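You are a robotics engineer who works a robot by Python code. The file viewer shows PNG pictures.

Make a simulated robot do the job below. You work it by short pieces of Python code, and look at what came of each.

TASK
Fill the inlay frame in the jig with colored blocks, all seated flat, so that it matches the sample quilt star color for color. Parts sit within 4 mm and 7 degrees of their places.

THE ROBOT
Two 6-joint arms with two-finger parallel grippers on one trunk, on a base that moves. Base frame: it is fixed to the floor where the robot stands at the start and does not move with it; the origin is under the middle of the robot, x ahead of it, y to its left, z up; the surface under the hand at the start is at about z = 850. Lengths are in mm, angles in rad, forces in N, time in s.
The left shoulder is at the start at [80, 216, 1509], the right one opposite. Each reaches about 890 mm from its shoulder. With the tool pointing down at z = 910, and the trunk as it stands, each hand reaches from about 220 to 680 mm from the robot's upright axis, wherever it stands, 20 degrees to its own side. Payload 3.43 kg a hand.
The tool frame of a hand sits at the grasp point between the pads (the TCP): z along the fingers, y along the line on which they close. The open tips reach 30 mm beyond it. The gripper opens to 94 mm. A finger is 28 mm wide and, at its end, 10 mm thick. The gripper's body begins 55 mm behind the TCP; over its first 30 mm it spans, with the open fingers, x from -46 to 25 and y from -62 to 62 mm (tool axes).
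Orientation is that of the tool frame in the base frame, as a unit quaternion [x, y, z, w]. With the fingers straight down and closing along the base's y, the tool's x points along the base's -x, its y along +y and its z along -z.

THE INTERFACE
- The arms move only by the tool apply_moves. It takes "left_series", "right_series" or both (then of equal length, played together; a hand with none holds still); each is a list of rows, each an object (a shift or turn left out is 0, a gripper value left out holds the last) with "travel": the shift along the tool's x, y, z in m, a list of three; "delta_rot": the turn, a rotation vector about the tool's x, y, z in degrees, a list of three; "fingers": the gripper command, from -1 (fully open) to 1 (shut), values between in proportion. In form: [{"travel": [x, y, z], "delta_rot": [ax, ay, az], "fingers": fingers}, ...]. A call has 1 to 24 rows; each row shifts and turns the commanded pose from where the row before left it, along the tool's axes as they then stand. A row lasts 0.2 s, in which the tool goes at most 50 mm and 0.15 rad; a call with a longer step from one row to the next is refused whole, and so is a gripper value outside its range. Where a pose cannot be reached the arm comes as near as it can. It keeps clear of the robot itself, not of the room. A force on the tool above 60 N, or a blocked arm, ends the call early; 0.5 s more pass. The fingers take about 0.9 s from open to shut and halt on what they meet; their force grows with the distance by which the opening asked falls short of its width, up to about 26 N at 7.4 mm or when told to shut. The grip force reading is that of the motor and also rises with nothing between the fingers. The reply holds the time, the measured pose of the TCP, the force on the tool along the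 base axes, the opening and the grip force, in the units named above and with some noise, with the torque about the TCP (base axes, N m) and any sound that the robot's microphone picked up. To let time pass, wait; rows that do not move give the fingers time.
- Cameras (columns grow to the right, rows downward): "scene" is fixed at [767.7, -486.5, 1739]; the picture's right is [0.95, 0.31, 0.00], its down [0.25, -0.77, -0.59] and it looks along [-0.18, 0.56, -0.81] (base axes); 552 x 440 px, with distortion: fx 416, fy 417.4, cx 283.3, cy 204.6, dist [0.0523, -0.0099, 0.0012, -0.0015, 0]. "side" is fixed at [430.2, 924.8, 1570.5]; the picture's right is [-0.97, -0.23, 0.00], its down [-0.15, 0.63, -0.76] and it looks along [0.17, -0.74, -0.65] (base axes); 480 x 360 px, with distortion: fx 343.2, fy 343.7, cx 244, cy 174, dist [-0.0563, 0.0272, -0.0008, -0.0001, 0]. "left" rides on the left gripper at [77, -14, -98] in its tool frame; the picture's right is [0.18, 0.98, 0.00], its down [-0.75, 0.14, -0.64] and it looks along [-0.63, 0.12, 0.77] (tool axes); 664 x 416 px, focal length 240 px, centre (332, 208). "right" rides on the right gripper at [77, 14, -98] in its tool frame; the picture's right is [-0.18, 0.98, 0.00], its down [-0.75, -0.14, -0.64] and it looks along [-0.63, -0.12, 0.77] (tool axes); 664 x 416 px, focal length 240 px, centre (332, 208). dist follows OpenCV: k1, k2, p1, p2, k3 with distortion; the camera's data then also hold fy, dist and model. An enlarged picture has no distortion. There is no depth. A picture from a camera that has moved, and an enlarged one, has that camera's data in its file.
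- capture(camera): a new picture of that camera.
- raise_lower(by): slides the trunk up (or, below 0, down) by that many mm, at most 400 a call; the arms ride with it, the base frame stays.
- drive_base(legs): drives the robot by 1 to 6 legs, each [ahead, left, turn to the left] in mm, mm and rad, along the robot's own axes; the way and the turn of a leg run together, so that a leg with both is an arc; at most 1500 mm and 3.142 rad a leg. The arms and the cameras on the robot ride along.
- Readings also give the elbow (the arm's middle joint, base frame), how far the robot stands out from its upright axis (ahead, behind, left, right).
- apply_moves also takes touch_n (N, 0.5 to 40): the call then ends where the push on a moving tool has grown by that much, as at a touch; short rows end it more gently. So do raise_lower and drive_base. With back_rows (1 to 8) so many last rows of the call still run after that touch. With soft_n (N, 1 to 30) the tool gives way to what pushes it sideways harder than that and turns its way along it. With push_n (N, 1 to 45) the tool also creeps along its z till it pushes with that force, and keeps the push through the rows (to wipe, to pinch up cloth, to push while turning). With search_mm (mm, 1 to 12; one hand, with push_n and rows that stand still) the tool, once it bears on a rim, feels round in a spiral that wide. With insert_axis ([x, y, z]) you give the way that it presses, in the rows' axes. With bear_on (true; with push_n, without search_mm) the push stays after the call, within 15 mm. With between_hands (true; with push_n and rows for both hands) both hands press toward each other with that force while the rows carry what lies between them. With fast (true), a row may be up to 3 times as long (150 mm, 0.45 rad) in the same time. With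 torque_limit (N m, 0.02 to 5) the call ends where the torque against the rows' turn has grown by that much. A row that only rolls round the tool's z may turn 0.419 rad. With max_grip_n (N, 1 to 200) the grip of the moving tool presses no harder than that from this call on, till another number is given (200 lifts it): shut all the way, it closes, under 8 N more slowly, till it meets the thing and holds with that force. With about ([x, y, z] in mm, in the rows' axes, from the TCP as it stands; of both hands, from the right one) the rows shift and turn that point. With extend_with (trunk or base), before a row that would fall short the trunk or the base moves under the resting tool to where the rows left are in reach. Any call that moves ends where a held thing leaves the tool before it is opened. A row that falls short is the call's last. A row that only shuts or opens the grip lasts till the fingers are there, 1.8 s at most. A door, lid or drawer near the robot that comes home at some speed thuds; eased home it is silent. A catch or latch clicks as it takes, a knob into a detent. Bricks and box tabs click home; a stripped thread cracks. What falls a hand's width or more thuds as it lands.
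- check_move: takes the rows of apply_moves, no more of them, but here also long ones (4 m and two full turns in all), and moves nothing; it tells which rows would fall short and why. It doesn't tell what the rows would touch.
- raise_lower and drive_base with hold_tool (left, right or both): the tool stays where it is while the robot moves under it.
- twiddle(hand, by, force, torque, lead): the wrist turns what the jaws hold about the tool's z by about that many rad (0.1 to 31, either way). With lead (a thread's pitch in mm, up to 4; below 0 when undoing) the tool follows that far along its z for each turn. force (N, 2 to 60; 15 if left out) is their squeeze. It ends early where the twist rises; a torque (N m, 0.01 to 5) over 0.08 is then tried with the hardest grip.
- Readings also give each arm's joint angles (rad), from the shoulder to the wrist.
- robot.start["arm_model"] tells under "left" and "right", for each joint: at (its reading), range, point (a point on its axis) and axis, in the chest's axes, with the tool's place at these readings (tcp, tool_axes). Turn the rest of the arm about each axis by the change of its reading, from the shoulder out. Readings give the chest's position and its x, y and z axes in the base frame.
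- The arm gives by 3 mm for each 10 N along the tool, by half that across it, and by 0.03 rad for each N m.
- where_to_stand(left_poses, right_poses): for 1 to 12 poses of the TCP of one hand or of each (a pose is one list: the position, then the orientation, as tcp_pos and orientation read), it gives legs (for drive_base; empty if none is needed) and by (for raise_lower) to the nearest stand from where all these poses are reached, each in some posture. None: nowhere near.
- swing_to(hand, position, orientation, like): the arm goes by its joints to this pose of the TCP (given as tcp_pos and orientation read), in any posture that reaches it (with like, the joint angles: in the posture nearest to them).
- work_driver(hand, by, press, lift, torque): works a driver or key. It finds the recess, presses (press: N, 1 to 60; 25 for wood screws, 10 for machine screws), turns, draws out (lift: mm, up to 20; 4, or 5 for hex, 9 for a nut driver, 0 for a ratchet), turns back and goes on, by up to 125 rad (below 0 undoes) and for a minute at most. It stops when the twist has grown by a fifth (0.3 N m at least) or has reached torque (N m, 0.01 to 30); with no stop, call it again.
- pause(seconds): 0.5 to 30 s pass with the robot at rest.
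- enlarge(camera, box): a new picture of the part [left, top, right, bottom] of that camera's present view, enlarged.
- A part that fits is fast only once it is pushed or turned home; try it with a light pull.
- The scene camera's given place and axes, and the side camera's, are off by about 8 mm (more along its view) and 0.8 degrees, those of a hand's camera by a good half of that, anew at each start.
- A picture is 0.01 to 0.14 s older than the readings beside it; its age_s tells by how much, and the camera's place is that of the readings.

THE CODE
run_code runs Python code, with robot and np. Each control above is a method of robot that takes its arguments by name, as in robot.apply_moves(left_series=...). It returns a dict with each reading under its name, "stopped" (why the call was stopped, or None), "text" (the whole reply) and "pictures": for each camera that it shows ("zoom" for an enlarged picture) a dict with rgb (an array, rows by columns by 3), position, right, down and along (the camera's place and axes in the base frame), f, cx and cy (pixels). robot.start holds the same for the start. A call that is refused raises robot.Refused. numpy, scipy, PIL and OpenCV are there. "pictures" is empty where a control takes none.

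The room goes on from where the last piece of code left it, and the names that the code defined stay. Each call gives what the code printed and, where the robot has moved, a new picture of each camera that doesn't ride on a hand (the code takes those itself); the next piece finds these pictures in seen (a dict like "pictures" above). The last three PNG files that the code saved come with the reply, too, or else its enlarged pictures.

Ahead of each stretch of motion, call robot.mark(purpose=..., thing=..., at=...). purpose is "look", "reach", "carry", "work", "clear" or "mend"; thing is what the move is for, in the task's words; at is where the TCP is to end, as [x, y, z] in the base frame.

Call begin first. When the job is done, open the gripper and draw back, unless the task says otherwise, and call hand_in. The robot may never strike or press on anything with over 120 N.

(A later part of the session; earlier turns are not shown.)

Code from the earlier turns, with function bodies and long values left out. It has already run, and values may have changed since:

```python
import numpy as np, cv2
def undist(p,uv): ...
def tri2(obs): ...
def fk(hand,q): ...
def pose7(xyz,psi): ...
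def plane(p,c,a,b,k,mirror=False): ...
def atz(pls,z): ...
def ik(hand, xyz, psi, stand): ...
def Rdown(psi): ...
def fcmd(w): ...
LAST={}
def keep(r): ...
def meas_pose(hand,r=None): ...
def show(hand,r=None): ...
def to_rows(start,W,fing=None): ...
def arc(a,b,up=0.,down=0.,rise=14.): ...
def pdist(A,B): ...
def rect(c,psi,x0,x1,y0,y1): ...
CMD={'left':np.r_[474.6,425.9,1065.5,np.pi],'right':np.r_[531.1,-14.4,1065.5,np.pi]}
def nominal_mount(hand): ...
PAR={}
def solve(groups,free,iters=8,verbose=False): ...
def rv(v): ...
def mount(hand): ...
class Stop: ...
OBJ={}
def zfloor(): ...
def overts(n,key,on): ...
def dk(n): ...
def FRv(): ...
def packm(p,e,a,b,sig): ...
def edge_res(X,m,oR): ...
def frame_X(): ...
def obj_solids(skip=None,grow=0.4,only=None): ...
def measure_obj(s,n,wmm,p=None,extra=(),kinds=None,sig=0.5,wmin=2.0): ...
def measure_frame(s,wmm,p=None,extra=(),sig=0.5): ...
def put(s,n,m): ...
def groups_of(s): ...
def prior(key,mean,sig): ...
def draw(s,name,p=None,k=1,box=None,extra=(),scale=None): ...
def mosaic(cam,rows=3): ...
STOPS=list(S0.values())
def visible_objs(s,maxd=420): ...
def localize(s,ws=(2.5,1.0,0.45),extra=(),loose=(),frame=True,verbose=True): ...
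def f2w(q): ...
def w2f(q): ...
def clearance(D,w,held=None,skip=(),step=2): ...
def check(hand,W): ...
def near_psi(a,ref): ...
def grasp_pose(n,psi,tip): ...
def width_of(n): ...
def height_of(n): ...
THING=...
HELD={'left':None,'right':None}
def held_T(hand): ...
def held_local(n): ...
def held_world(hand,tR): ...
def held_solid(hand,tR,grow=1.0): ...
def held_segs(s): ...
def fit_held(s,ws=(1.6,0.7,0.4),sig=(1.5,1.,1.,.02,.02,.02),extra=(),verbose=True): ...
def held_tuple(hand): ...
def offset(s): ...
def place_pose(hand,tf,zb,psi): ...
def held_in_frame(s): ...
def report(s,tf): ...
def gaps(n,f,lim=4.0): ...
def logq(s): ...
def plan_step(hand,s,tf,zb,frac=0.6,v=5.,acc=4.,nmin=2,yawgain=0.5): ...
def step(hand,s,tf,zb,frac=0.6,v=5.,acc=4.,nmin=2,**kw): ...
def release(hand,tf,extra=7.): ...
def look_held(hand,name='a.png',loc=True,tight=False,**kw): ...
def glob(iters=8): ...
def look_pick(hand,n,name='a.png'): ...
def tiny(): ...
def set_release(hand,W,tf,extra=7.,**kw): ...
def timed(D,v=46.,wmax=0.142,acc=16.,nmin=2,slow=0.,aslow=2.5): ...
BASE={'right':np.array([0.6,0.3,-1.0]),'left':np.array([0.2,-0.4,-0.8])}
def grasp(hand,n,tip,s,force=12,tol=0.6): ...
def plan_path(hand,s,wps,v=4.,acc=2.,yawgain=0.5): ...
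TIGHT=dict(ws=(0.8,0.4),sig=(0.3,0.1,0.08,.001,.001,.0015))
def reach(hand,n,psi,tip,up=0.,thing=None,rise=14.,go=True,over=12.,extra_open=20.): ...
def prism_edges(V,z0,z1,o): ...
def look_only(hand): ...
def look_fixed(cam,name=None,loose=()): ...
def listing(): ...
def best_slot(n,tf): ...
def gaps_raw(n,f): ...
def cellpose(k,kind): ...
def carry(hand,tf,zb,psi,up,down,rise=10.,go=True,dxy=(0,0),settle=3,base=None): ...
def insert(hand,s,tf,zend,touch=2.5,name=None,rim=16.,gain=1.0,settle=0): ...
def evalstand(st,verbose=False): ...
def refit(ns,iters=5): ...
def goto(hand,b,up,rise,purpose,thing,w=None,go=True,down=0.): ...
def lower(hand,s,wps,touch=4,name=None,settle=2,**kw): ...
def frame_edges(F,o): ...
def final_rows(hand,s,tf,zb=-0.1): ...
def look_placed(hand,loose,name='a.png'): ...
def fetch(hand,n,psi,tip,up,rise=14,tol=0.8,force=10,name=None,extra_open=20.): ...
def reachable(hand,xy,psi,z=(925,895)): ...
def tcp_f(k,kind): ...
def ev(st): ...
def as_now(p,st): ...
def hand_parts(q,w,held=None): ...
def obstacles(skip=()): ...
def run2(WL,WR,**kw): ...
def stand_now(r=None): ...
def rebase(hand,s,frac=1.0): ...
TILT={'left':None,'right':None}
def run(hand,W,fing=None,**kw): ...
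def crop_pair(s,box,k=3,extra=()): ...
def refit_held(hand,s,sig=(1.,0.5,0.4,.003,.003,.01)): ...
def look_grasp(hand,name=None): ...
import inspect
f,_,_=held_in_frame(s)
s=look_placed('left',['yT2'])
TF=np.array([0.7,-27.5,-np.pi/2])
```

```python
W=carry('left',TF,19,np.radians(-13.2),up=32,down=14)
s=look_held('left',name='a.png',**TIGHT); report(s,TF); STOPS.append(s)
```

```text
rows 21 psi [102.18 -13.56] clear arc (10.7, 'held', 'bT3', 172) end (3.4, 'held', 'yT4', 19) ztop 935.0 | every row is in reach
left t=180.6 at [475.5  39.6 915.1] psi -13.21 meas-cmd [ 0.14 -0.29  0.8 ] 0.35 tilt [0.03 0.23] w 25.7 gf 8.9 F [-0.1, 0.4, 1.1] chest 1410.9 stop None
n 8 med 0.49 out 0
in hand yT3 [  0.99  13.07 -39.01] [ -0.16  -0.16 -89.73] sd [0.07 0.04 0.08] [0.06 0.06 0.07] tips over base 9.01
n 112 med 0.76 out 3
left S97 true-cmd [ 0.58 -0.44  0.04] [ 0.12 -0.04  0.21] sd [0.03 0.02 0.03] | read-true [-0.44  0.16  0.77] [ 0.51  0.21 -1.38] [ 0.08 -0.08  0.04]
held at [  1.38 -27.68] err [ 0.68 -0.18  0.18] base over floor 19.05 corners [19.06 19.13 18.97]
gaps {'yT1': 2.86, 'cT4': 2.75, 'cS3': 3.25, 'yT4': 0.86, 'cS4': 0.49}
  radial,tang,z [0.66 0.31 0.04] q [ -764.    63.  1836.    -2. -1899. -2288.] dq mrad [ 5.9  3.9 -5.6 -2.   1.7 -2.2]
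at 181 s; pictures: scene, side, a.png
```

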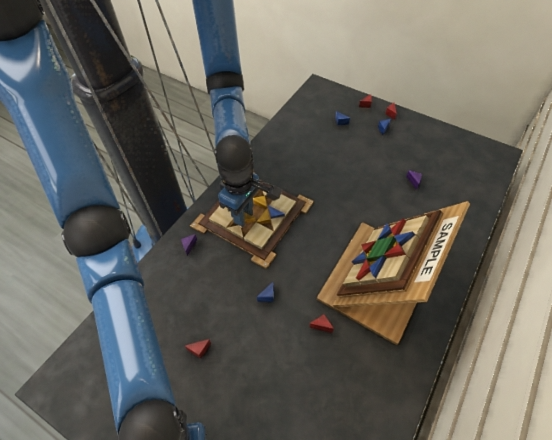

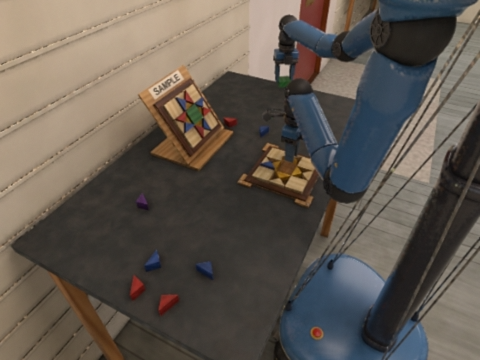

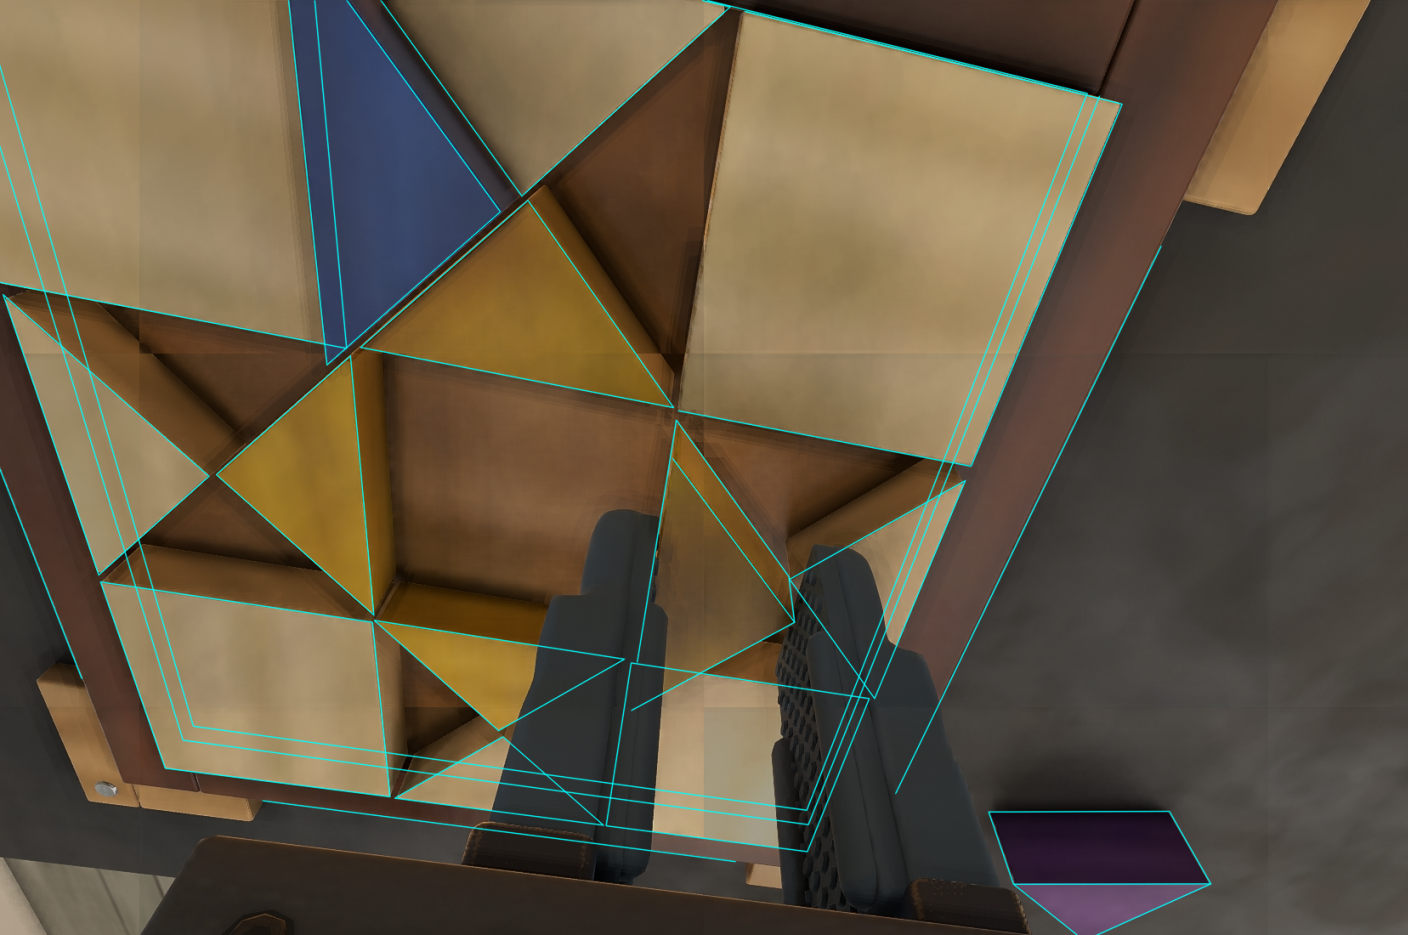

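```python
s=insert('left',s,np.array([0.3,-27.5,-np.pi/2]),8.4,touch=2.5,name='a.png',settle=2)
```

```text
insert [-1.01  0.42] -0.0 [17.9 16.8 15.6 14.2 11.3  8.4]
left t=182.4 at [475.1  40.2 904. ] psi -13.21 meas-cmd [ 0.75 -0.11  0.35] 0.35 tilt [0.03 0.23] w 25.7 gf 9.0 F [0.5, -0.3, -0.2] chest 1410.9 stop None
n 8 med 0.65 out 0
in hand yT3 [  1.    13.06 -39.01] [ -0.18  -0.18 -89.74] sd [0.07 0.04 0.08] [0.06 0.06 0.07] tips over base 9.01
n 102 med 1.14 out 4
left S98 true-cmd [ 0.01 -0.66 -0.19] [ 0.11 -0.04  0.23] sd [0.03 0.02 0.03] | read-true [0.74 0.55 0.54] [-0.2  -0.27 -0.64] [ 0.02 -0.03 -0.01]
held at [ -0.2  -27.85] err [-0.5  -0.35  0.19] base over floor 8.17 corners [8.2  8.26 8.08]
gaps {'yT1': 3.03, 'cT4': 1.51, 'cS3': 1.66, 'yT4': 2.41, 'cS4': 2.07}
  radial,tang,z [ 0.59 -0.29 -0.19] q [ -768.    54.  1810.    -2. -1866. -2285.] dq mrad [ 3.8  2.9 -7.1 -2.   2.2 -1.1]
at 182 s; pictures: scene, side, a.png
```

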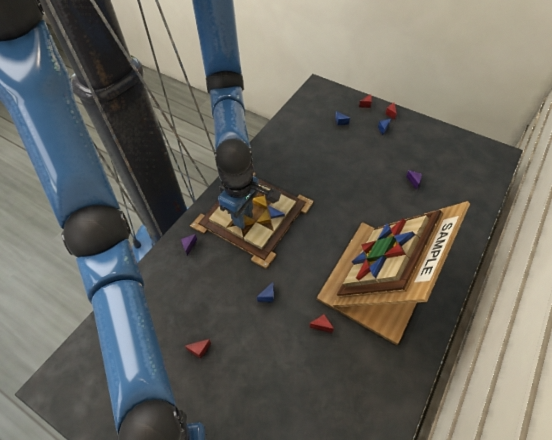

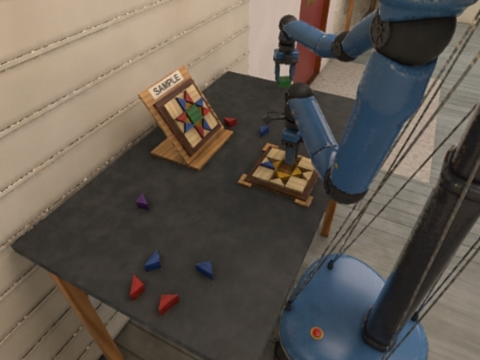

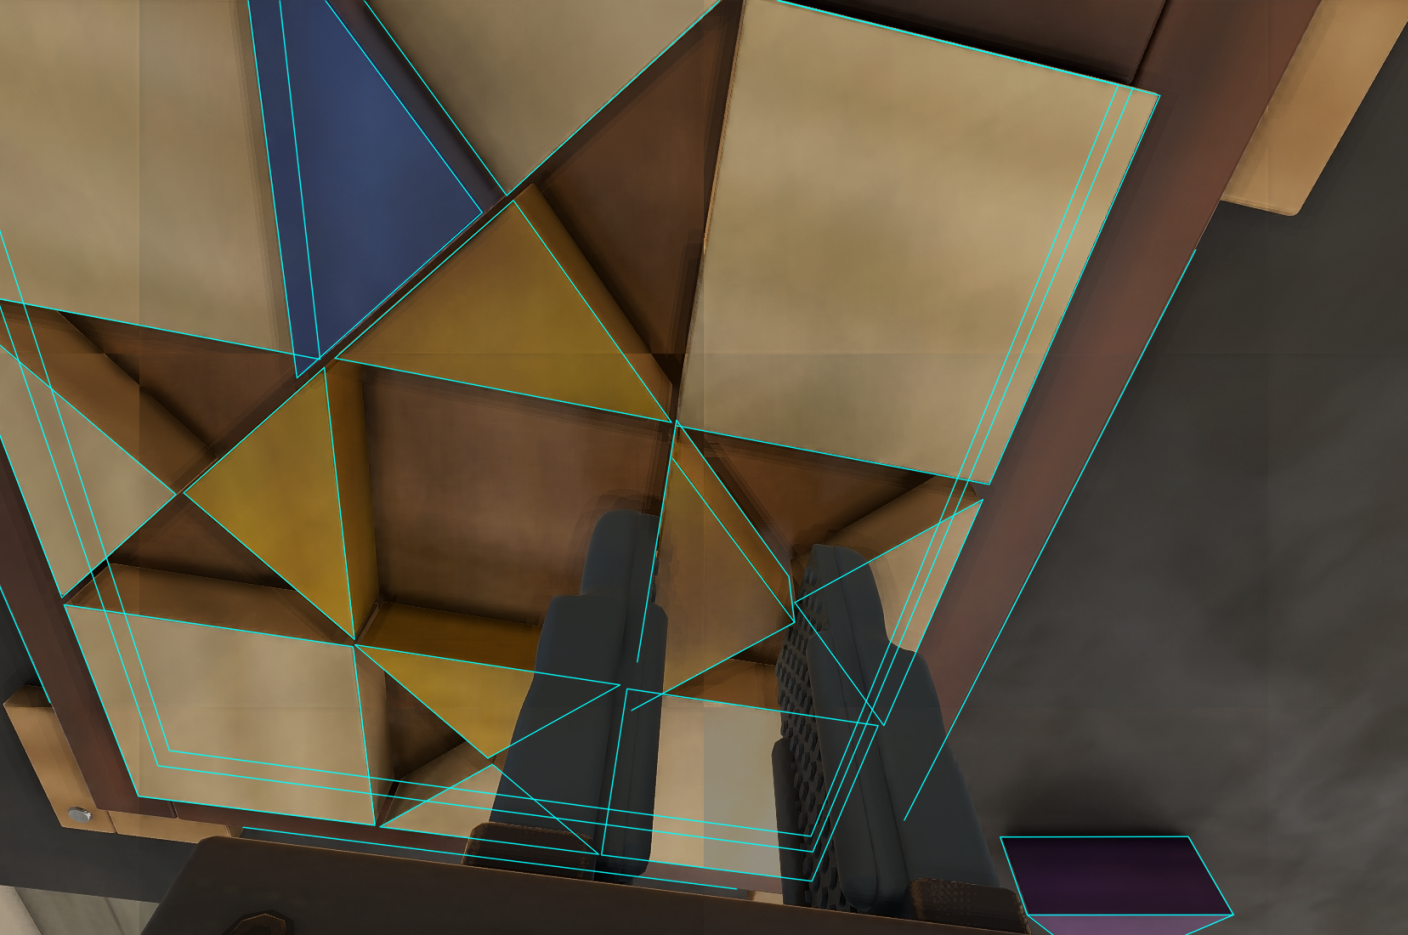

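```python
W=plan_path('left',s,[(np.array([0.3,-27.6,-np.pi/2]),8.0)],v=2)
set_release('left',W,np.array([0.5,-27.6,-np.pi/2]),extra=8)
s=look_placed('left',['yT3'])
for k in range(4):
    for c in 'br':
        if (k,c)!=(0,'b'): print(k,c,end=' '); best_slot('bT4',cellpose(k,c))
print('green',end=' '); best_slot('gS1',[0,0,0])
```

```text
path [ 0.55  0.13 -0.17] 0.0 2
left t=182.9 at [475.1  40.4 904.1] psi -13.21 meas-cmd [ 0.2  -0.04  0.63] 0.35 tilt [0.04 0.34] w 25.7 gf 8.8 F [0.3, 0.3, -0.6] chest 1410.9 stop None
left t=184.7 at [475.6  40.3 904.4] psi -13.21 meas-cmd [ 0.7  -0.14  0.93] 0.35 tilt [0.04 0.34] w 34.6 gf 0.0 F [0.1, 0.0, 0.8] chest 1410.9 stop None
n 112 med 1.06 out 6
left S99 true-cmd [ 0.01 -0.75  0.4 ] [0.15 0.01 0.22] sd [0.03 0.02 0.03] | read-true [0.7  0.61 0.53] [-0.43  0.89 -0.36] [-0.   -0.08  0.03]
  radial,tang,z [ 0.67 -0.34  0.4 ] q [ -766.    56.  1810.    -2. -1868. -2286.] dq mrad [ 4.3  4.7 -6.3 -2.  -0.4 -0.6]
yT3 at [ -0.26 -27.92] 0.09 {'yT1': 3.05, 'cT4': 1.38, 'cS3': 1.6, 'yT4': 2.47, 'cS4': 2.13} edges 5 0.47
0 r slot [ 54.75 -27.22] -0.07 {'far': 0.61, 'cT1': 1.09, 'yT3': 1.59, 'bT3': 1.94, 'yT4': 0.56, 'cS4': 0.61}
1 b slot [-26.92  54.44] 0.14 {'left': 0.93, 'yT1': 0.81, 'cT3': 0.92, 'yT2': 1.77, 'cS2': 0.81}
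1 r slot [26.96 54.29] -0.06 {'left': 1.07, 'cS1': 0.96, 'cT3': 1.07, 'yT2': 0.96, 'bT3': 1.43, 'yT4': 1.52}
2 b slot [-53.52 -25.89] 0.26 {'near': 1.84, 'yT1': 0.95, 'cT2': 0.93, 'yT3': 2.2, 'cS3': 0.89}
2 r slot [-54.51  26.89] 0.35 {'near': 0.85, 'yT1': 0.74, 'cT2': 0.85, 'yT2': 1.97, 'cS2': 0.75}
3 b slot [ 26.79 -54.34] 0.06 {'right': 1.03, 'yT3': 0.98, 'cT4': 1.78, 'yT4': 1.49, 'cS4': 1.03}
3 r slot [-27.11 -54.05] 0.09 {'right': 1.32, 'yT1': 2.29, 'yT3': 0.63, 'cT4': 0.64, 'cS3': 0.59}
green slot [ 0.63 -0.23] -0.05 {'cS1': 1.51, 'yT1': 1.01, 'yT2': 0.89, 'yT3': 1.03, 'cS2': 1.72, 'bT3': 1.39, 'cS3': 1.91, 'yT4': 1.04, 'cS4': 0.95}
at 185 s; pictures: scene, side, a.png
```

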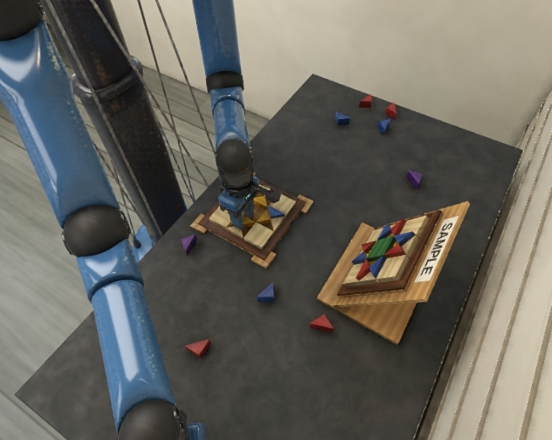

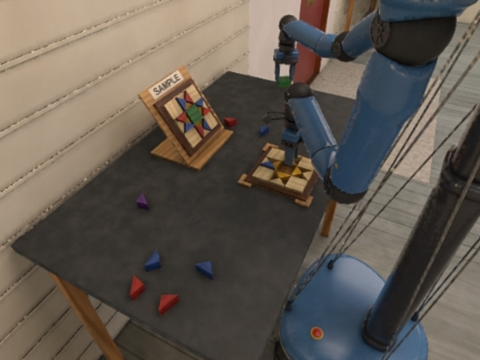

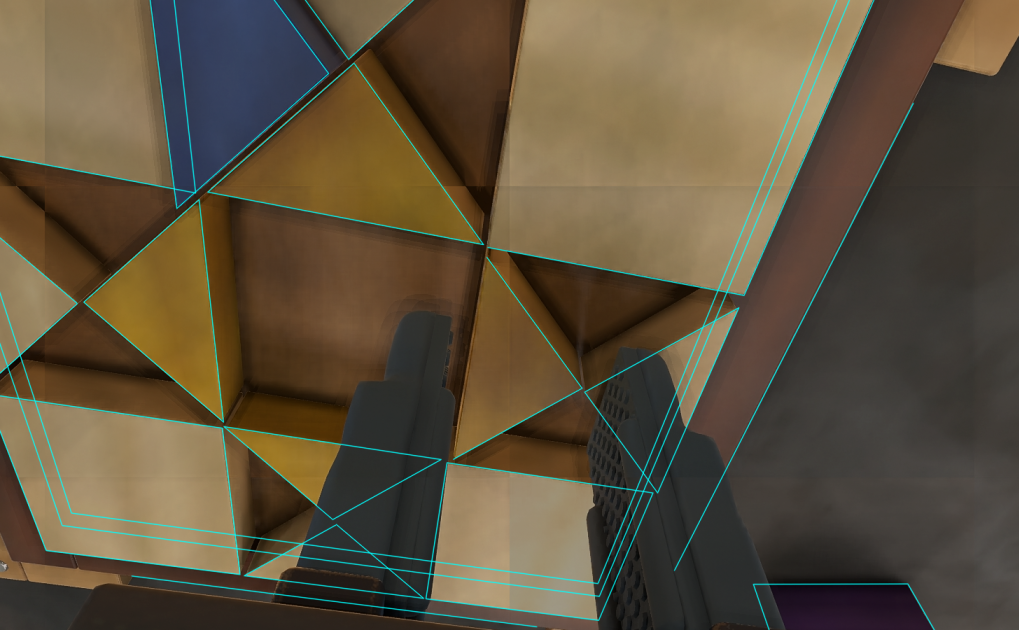

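```python
print(PAR[OBJ['rT1'][0]], np.degrees(PAR[OBJ['rT1'][0]][2]))
W=reach('left','rT1',np.radians(59.7),18.0,up=20,go=False)
s=fetch('left','rT1',59.7,18.4,up=20,name='a.png',force=12)
```

```text
[669.8  598.45  -0.54] -30.87879559836059
rows 18 psi [-13.56  59.12] clear (12.2, 'tip', 'rT1', 199) (12.2, 'tip', 'rT1', 199) at grasp (23.0, 'fing', 'rT2', 0) ztop 933.0 | every row is in reach
rows 18 psi [-13.56  59.12] clear (12.2, 'tip', 'rT1', 199) (12.2, 'tip', 'rT1', 199) at grasp (23.0, 'fing', 'rT2', 0) ztop 933.0 | every row is in reach
left t=188.6 at [680.2 593.1 917.7] psi 58.98 meas-cmd [-0.76  1.32 -0.47] -0.14 tilt [-0.24 -0.27] w 45.4 gf 0.2 F [-0.7, -1.1, -0.3] chest 1410.9 stop None
n 44 med 0.87 out 0
left S100 true-cmd [-0.93 -0.21 -1.3 ] [-0.35  0.1  -0.01] sd [0.07 0.08 0.13] | read-true [0.17 1.52 0.83] [-0.26  0.77 -0.18] [ 0.05 -0.08 -0.05]
  radial,tang,z [-0.9  0.3 -1.3] q [  857.   246.  1606.     3. -1857. -2646.] dq mrad [ -0.4   4.9 -13.5   3.    3.5  -1.5]
rT1 moved by [-0.16 -0.22] 0.28 edges 5 med 1.04
n 34 med 0.85 out 1
left S101 true-cmd [-0.62 -0.72 -1.67] [-0.27  0.13  0.18] sd [0.07 0.09 0.14] | read-true [ 1.32  1.   -0.25] [0.17 1.99 0.86] [ 0.    0.01 -0.08]
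  radial,tang,z [-0.9  -0.31 -1.67] q [  855.   239.  1553.     2. -1798. -2635.] dq mrad [ -1.8   4.9 -16.2   2.    5.3   4.2]
rT1 moved by [-0.03 -0.01] 0.08 edges 5 med 0.82
grasp error [-0.13 -0.62 -1.02] 0.1
left t=191.7 at [681.6 591.9 898.7] psi 59.43 meas-cmd [ 0.17 -0.45 -1.54] 0.04 tilt [-0.3  -0.17] w 25.4 gf 10.1 F [1.1, -0.2, -0.6] chest 1410.9 stop None
n 28 med 0.78 out 0
left S102 true-cmd [-0.69 -1.09 -1.66] [-0.21  0.2   0.21] sd [0.06 0.08 0.13] | read-true [0.86 0.65 0.11] [0.41 0.43 0.86] [ 0.02 -0.   -0.03]
  radial,tang,z [-1.15 -0.59 -1.66] q [  855.   241.  1555.     2. -1801. -2635.] dq mrad [ -2.9   5.4 -15.3   2.    4.9   5.2]
z from table -48.41
n 10 med 0.34 out 0
in hand rT1 [  0.83  12.92 -47.82] [ -0.06  -0.4  -89.92] sd [0.19 0.07 0.28] [0.14 0.15 0.16] tips over base 17.82
at 192 s; pictures: scene, side, b.png, a.png
```

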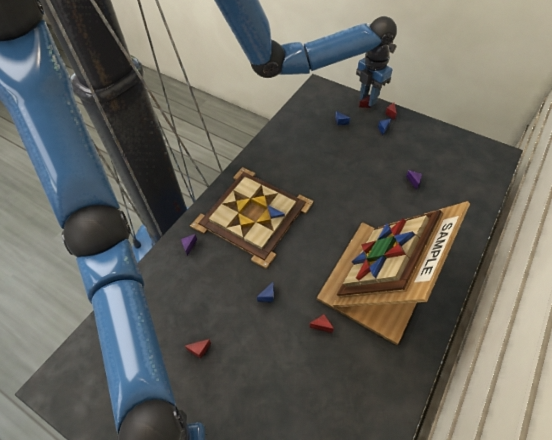

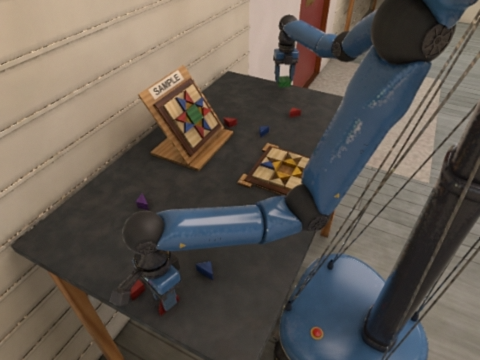

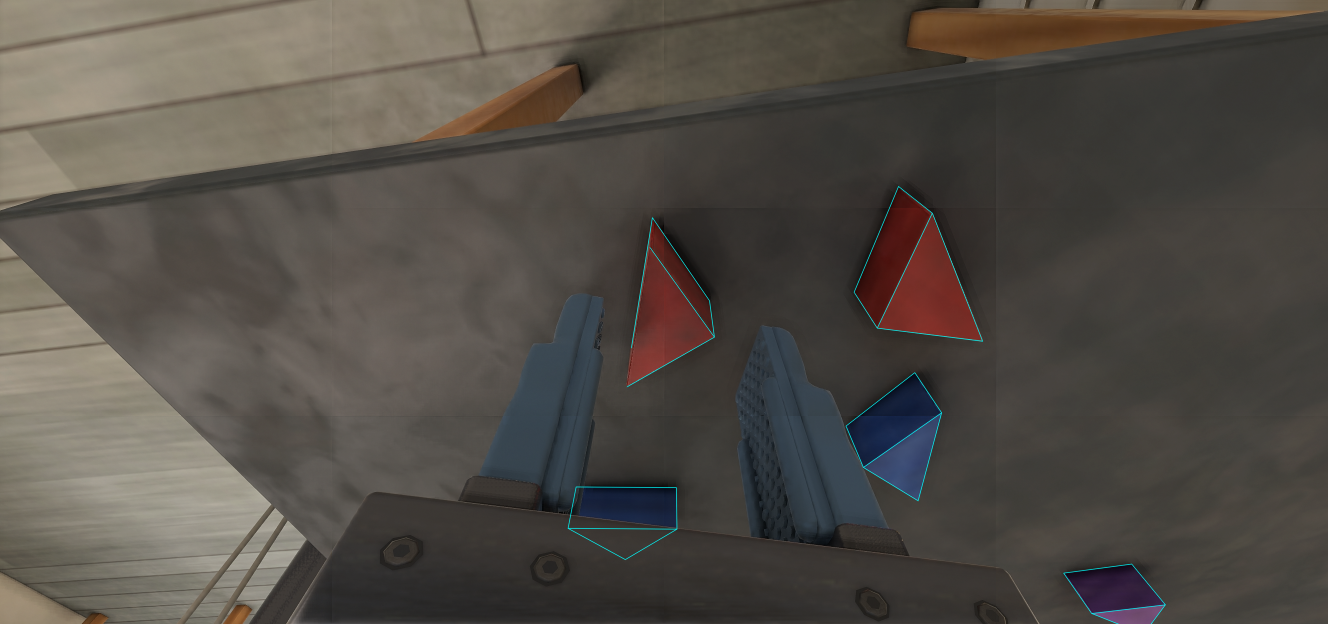

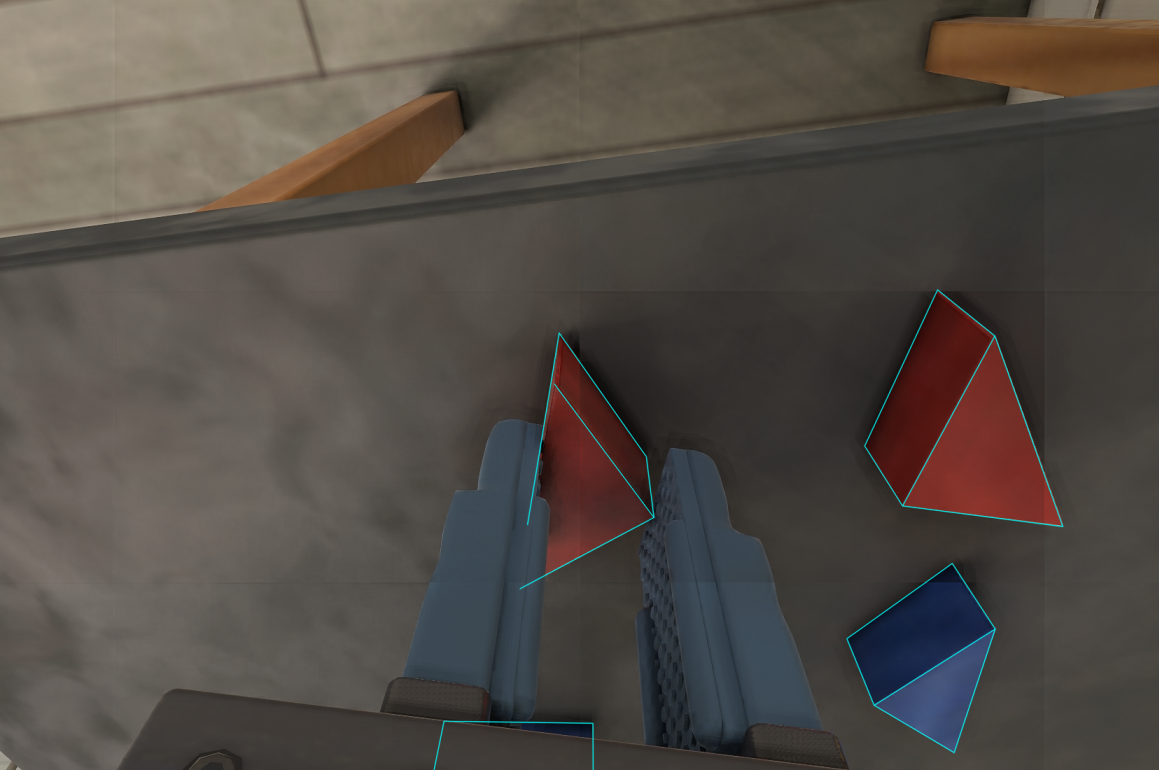

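```python
print(TIGHT)
print(PAR['Hright'], CMD['right'], np.degrees(CMD['right'][3]))
show('right')
s=look_held('right',name='a.png')
```

```text
{'ws': (0.8, 0.4), 'sig': (0.3, 0.1, 0.08, 0.001, 0.001, 0.0015)}
[ -0.36   0.11 -47.9   -0.     0.01   0.  ] [ 575.12 -460.16  940.61    5.12] 293.51104299292143
right t=191.7 at [ 574.1 -460.8  939.5] psi -66.33 meas-cmd [-1.02 -0.64 -1.11] 0.16 tilt [ 0.1  -0.48] w 52.9 gf 12.4 F [0.4, -0.3, 0.4] chest 1410.9 stop None
n 14 med 1.01 out 0
in hand gS1 [ -0.46   0.15 -47.9 ] [0.32 0.02 0.07] sd [0.08 0.1  0.12] [0.21 0.13 0.13] tips over base 17.9
right S103 true-cmd [-1.88 -0.43 -0.88] [-0.41 -0.12  0.13] sd [0.42 0.42 0.42] | read-true [ 0.86 -0.21 -0.23] [-0.86  0.21  0.23] [ 0.04 -0.01 -0.01]
at 192 s; pictures: a.png
```

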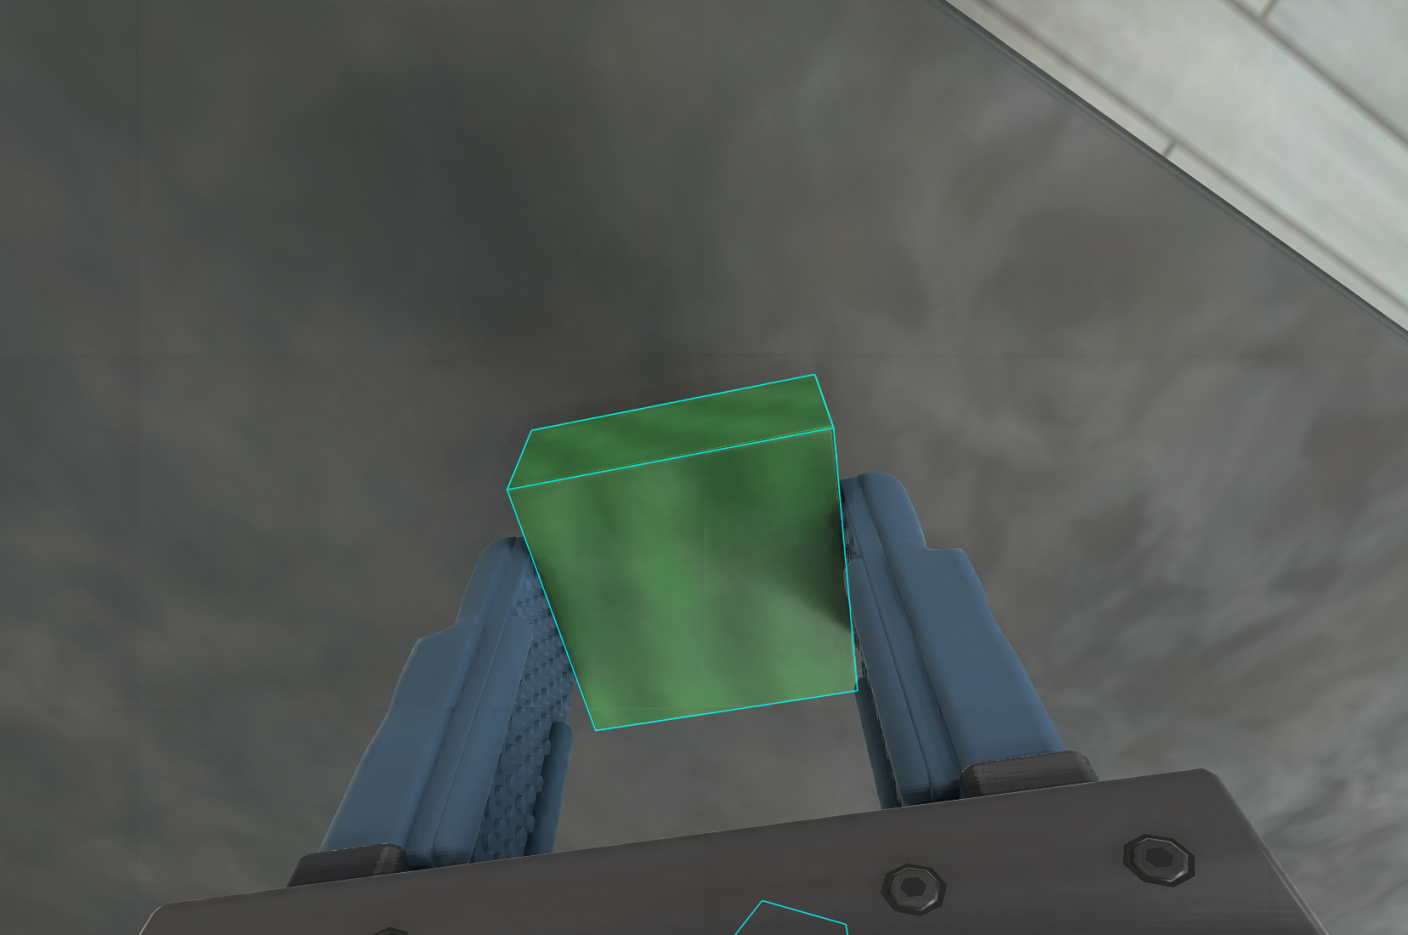

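```python
TF=best_slot('gS1',[0,0,np.radians(360)]); print(TF)
print(place_pose('right',TF,30,np.radians(346.8)))
W=carry('right',TF,30.5,np.radians(346.8),up=0,down=6,rise=2,go=False,base=np.array([-0.8,0,-0.9]))
print(np.round(W[::2],1))
```

```text
slot [ 0.63 -0.23] -0.05 {'cS1': 1.51, 'yT1': 1.01, 'yT2': 0.89, 'yT3': 1.03, 'cS2': 1.72, 'bT3': 1.39, 'cS3': 1.91, 'yT4': 1.04, 'cS4': 0.95}
[ 0.63 -0.23  6.28]
[485.93  78.64 934.2    6.05]
Traceback (most recent call last):
  File "code98", line 3, in <module>
    W=carry('right',TF,30.5,np.radians(346.8),up=0,down=6,rise=2,go=False,base=np.array([-0.8,0,-0.9]))
  File "code54", line 36, in carry
    w=LAST[hand+'_grip_width']; c1=clearance(D[20:220],w,held_tuple(hand)); c2=clearance(D[220:],w,held_tuple(hand))
                                                                               ~~~~~~~~~^^^^^^^^^^^^^^^^^^^^^^^^^^^^
IndexError: index -1 is out of bounds for axis 0 with size 0
at 192 s; pictures: scene, side
```

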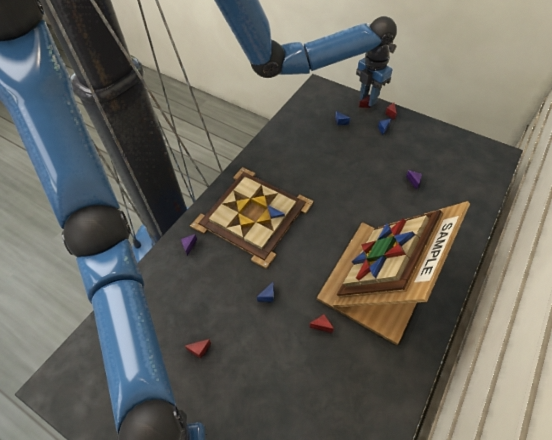

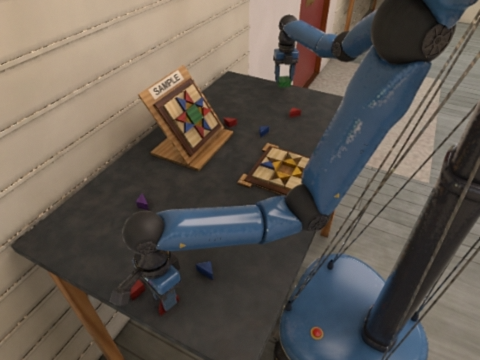

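```python
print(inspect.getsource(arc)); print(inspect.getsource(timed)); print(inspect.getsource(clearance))
def carry(hand,tf,zb,psi,up,down,rise=10.,go=True,dxy=(0,0),settle=3,base=None):
    tf=np.array(tf,float); b=place_pose(hand,tf+np.r_[dxy,0],zb,psi); b[:3]-=BASE[hand] if base is None else base; n=HELD[hand]
    D=arc(CMD[hand],b,up=up,down=down,rise=rise); W=timed(D,slow=min(down,9),aslow=1.8); c=check(hand,W); i0=20 if up>0 else 0
    w=LAST[hand+'_grip_width']; c1=clearance(D[i0:i0+200],w,held_tuple(hand)); c2=clearance(D[i0+200:],w,held_tuple(hand))
    print('rows',len(W),'psi',np.degrees([CMD[hand][3],b[3]]),'clear arc',c1,'end',c2,'ztop',D[:,2].max().round(),'|',c['text'][:400])
    if go:
        assert c1[0]>6 and c2[0]>2.5 and 'every row is in reach' in c['text']
        robot.mark(purpose='carry',thing=THING[n[:2]],at=[float(v) for v in place_pose(hand,tf,0,psi)[:3]]); run(hand,np.vstack([W]+[W[-1:]]*settle)); show(hand)
    return W
W=carry('right',TF,30.5,np.radians(346.8),up=0,down=6,rise=2,go=False,base=np.array([-0.8,0,-0.9]))
print(np.round(W[::2],1)); tiny()
```

```text
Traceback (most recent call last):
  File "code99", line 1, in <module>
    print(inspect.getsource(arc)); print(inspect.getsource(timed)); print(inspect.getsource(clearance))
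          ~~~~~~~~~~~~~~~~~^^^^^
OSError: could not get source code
at 192 s; pictures: none, as the robot has not moved
```

```python
def carry(hand,tf,zb,psi,up,down,rise=10.,go=True,dxy=(0,0),settle=3,base=None):
    tf=np.array(tf,float); b=place_pose(hand,tf+np.r_[dxy,0],zb,psi); b[:3]-=BASE[hand] if base is None else base; n=HELD[hand]
    D=arc(CMD[hand],b,up=up,down=down,rise=rise); W=timed(D,slow=min(down,9),aslow=1.8); c=check(hand,W); i0=20 if up>0 else 0
    w=LAST[hand+'_grip_width']; c1=clearance(D[i0:i0+200],w,held_tuple(hand)); c2=clearance(D[i0+200:],w,held_tuple(hand))
    print('rows',len(W),'psi',np.degrees([CMD[hand][3],b[3]]),'clear arc',c1,'end',c2,'ztop',D[:,2].max().round(),'|',c['text'][:400])
    if go:
        assert c1[0]>6 and c2[0]>2.5 and 'every row is in reach' in c['text']
        robot.mark(purpose='carry',thing=THING[n[:2]],at=[float(v) for v in place_pose(hand,tf,0,psi)[:3]]); run(hand,np.vstack([W]+[W[-1:]]*settle)); show(hand)
    return W
W=carry('right',TF,30.5,np.radians(346.8),up=0,down=6,rise=2,go=False,base=np.array([-0.8,0,-0.9]))
print(np.round(W[::2],1)); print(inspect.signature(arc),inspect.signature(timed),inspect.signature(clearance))
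```

```text
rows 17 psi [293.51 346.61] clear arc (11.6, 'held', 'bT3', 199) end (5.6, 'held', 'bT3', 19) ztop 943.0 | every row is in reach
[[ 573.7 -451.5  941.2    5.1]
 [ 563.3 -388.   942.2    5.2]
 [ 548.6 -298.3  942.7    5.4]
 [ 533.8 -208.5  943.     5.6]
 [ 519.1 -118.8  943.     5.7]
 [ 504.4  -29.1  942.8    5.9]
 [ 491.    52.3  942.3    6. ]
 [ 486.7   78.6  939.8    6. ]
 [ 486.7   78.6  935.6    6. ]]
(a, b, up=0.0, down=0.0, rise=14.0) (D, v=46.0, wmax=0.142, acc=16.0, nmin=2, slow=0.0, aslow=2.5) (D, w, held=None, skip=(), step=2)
at 192 s; pictures: scene, side
```

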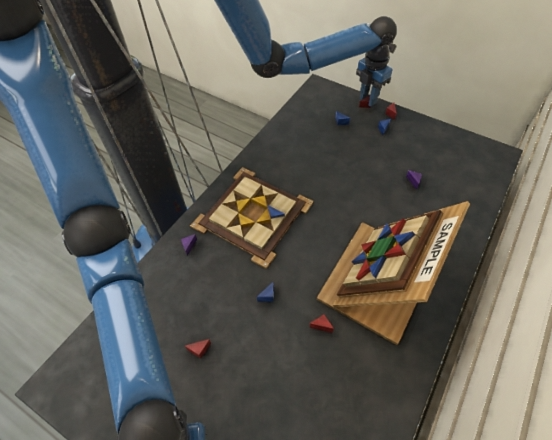

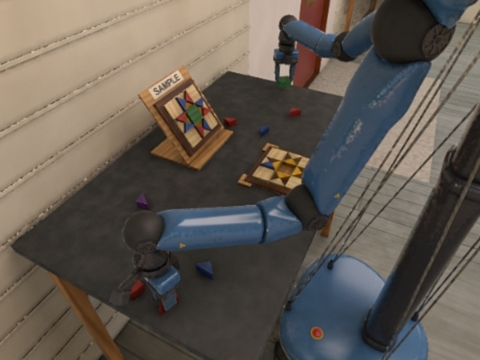

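```python
TILT['right']=np.array([0.28,0.06])
W=carry('right',TF,30.5,np.radians(346.8),up=0,down=6,rise=2,base=np.array([-0.8,0,-1.0]))
s=look_held('right',name='a.png',ws=(0.8,0.4),sig=(0.3,0.1,0.08,.002,.002,.002)); report(s,TF); STOPS.append(s)
```

```text
rows 17 psi [293.51 346.61] clear arc (11.7, 'held', 'bT3', 199) end (5.7, 'held', 'bT3', 19) ztop 943.0 | every row is in reach
right t=195.8 at [484.1  78.  934. ] psi -13.44 meas-cmd [-2.63 -0.64 -1.7 ] -0.05 tilt [-0.05 -0.46] w 52.9 gf 12.9 F [-0.1, 0.2, 0.0] chest 1410.9 stop None
n 14 med 0.97 out 1
in hand gS1 [ -0.35   0.11 -47.96] [0.29 0.18 0.03] sd [0.05 0.05 0.07] [0.1  0.1  0.08] tips over base 17.96
n 112 med 0.67 out 1
right S104 true-cmd [-3.96 -0.86 -2.44] [-0.34 -0.01 -0.13] sd [0.04 0.03 0.03] | read-true [1.33 0.22 0.75] [-0.56  0.8  -1.09] [-0.03 -0.02  0.08]
held at [-2.07 -2.11] err [-2.7  -1.88 -0.18] base over floor 28.99 corners [28.94 29.02 29.05 28.97]
gaps {'cS1': 3.49, 'yT1': -1.75, 'yT2': 2.7, 'yT3': -0.93, 'cS2': 3.22, 'cS3': -0.87, 'yT4': 3.8, 'cS4': 3.47}
  radial,tang,z [-4.02  0.57 -2.44] q [ -682.   -14.  1984.    -5. -1970. -2550.] dq mrad [-3.  -6.  -3.9 -5.   9.9  1.5]
at 196 s; pictures: scene, side, a.png
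```

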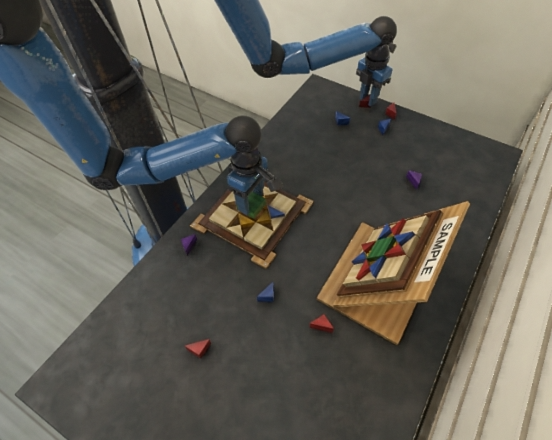

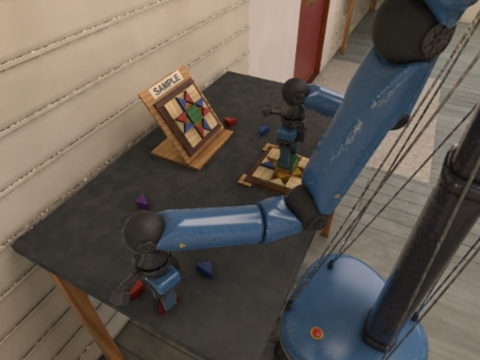

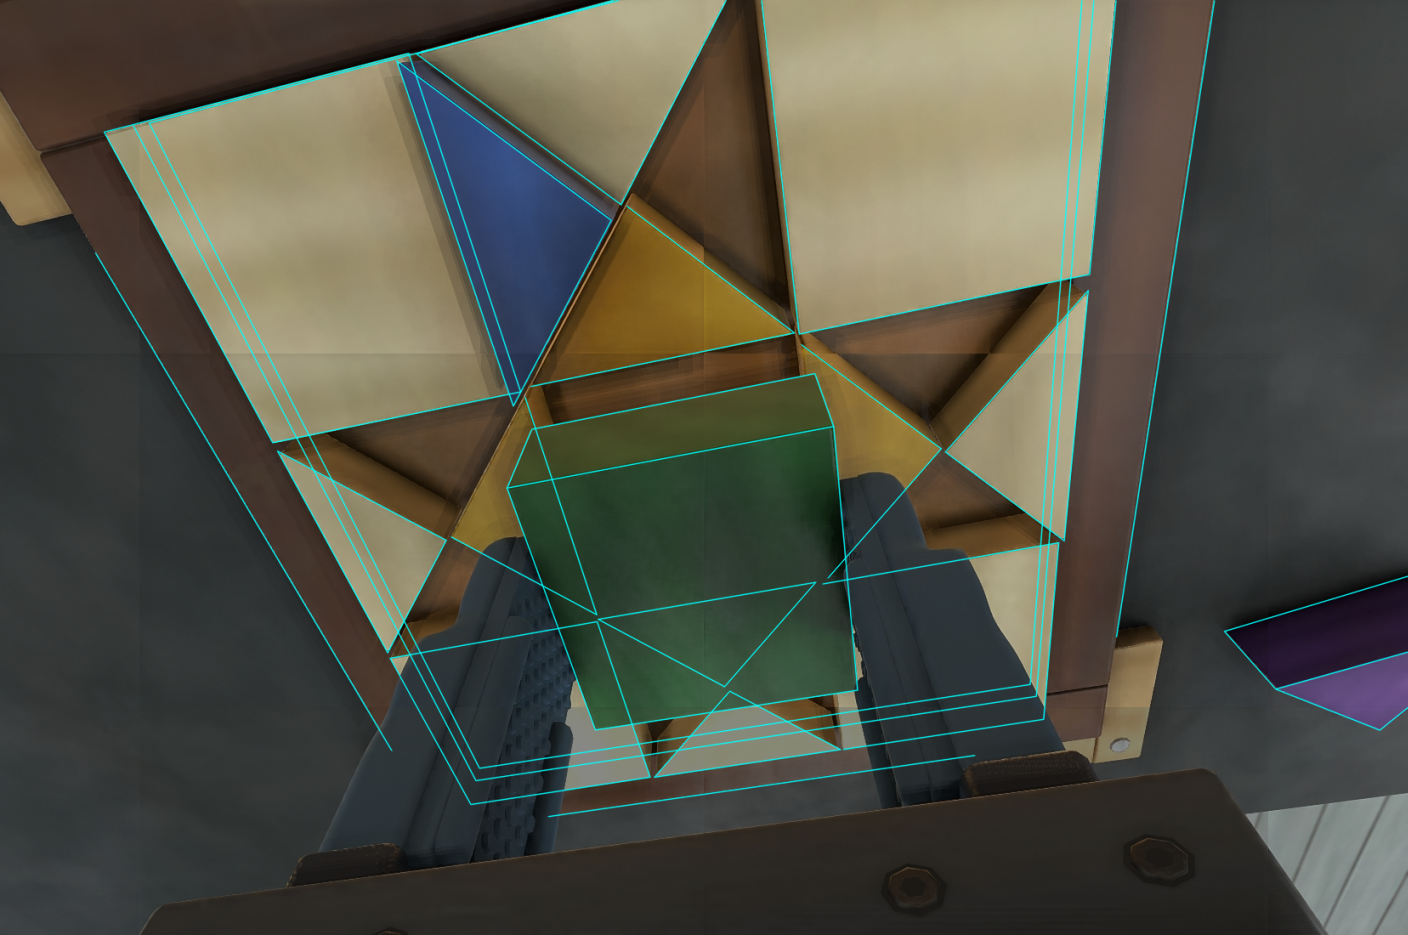

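```python
s=lower('right',s,[(TF+[-0.4,-0.3,0],23),(TF+[-0.3,-0.2,0],18.4)],touch=3,v=4,settle=2,name='a.png')
```

```text
path [  2.72   1.08 -10.59] 0.0 5
right t=197.4 at [486.5  78.9 922. ] psi -13.44 meas-cmd [-2.95 -0.83 -3.1 ] -0.05 tilt [-0.05 -0.46] w 52.9 gf 12.9 F [0.4, -0.1, 0.1] chest 1410.9 stop None
n 14 med 0.49 out 0
in hand gS1 [ -0.23   0.11 -47.93] [ 0.28  0.21 -0.01] sd [0.05 0.04 0.07] [0.05 0.05 0.07] tips over base 17.93
n 104 med 0.69 out 0
right S105 true-cmd [-3.25 -0.94 -2.64] [-0.33 -0.02 -0.12] sd [0.03 0.03 0.03] | read-true [ 0.3   0.11 -0.46] [-0.54 -0.29  0.74] [ 0.06 -0.02  0.03]
held at [ 1.16 -0.33] err [ 0.53 -0.1  -0.2 ] base over floor 18.23 corners [18.16 18.27 18.3  18.2 ]
gaps {'cS1': 1.7, 'yT1': 1.47, 'yT2': 0.89, 'yT3': 0.85, 'cS2': 2.36, 'bT3': 1.08, 'cS3': 2.35, 'yT4': 0.56, 'cS4': 0.76}
  radial,tang,z [-3.38  0.26 -2.64] q [ -682.   -14.  1948.    -5. -1936. -2550.] dq mrad [-2.8 -5.8 -5.7 -5.   9.5  1.3]
at 197 s; pictures: scene, side, a.png
```

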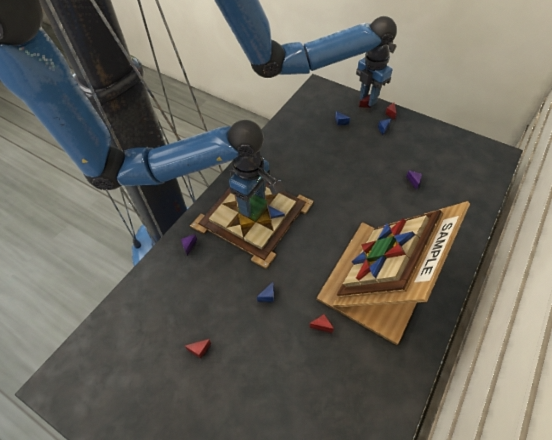

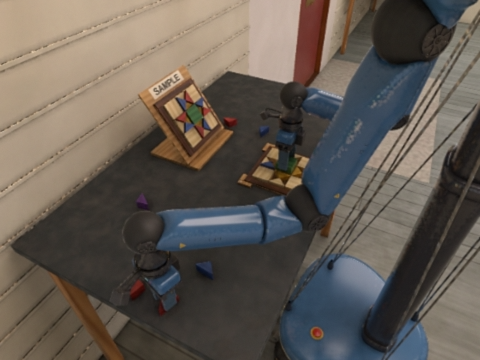

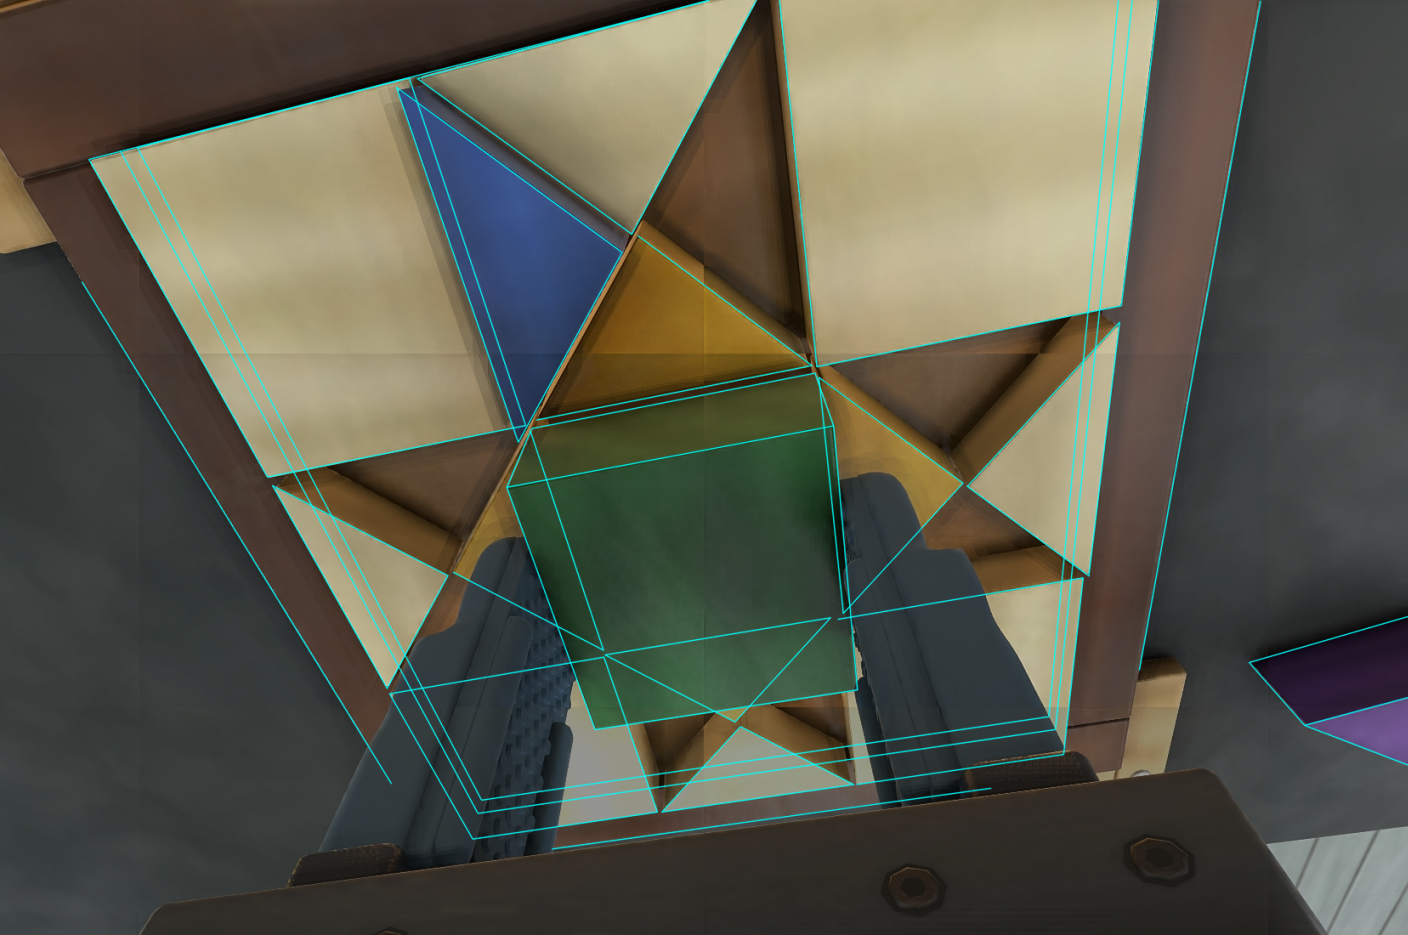

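```python
s=insert('right',s,TF,0.3,touch=2.5,gain=0.7,name='a.png',settle=1)
```

```text
insert [-0.35  0.15] 0.0 [16.8 15.6 14.2 12.1  9.   5.5  2.4  0.3]
right t=199.4 at [486.9  79.7 904.2] psi -13.44 meas-cmd [-2.21 -0.18 -2.97] -0.05 tilt [-0.05 -0.46] w 52.9 gf 11.9 F [-0.1, 0.5, -1.6] chest 1410.9 stop None
n 12 med 1.54 out 1
in hand gS1 [ -0.26   0.04 -47.83] [ 0.29  0.18 -0.07] sd [0.06 0.05 0.07] [0.06 0.05 0.07] tips over base 17.83
n 90 med 0.69 out 0
right S106 true-cmd [-2.96 -1.01 -2.63] [-0.34 -0.05 -0.12] sd [0.02 0.02 0.02] | read-true [ 0.76  0.83 -0.34] [-0.44  0.15  0.28] [0.1  0.   0.13]
held at [ 1.08 -0.34] err [ 0.45 -0.1  -0.26] base over floor 0.41 corners [0.37 0.42 0.45 0.4 ]
gaps {'cS1': 1.74, 'yT1': 1.36, 'yT2': 0.87, 'yT3': 0.82, 'cS2': 2.3, 'bT3': 1.14, 'cS3': 2.25, 'yT4': 0.62, 'cS4': 0.72}
  radial,tang,z [-3.13  0.09 -2.63] q [ -682.   -24.  1902.    -5. -1880. -2550.] dq mrad [-2.  -3.7 -7.4 -5.   9.1  0.5]
at 199 s; pictures: scene, side, a.png
```

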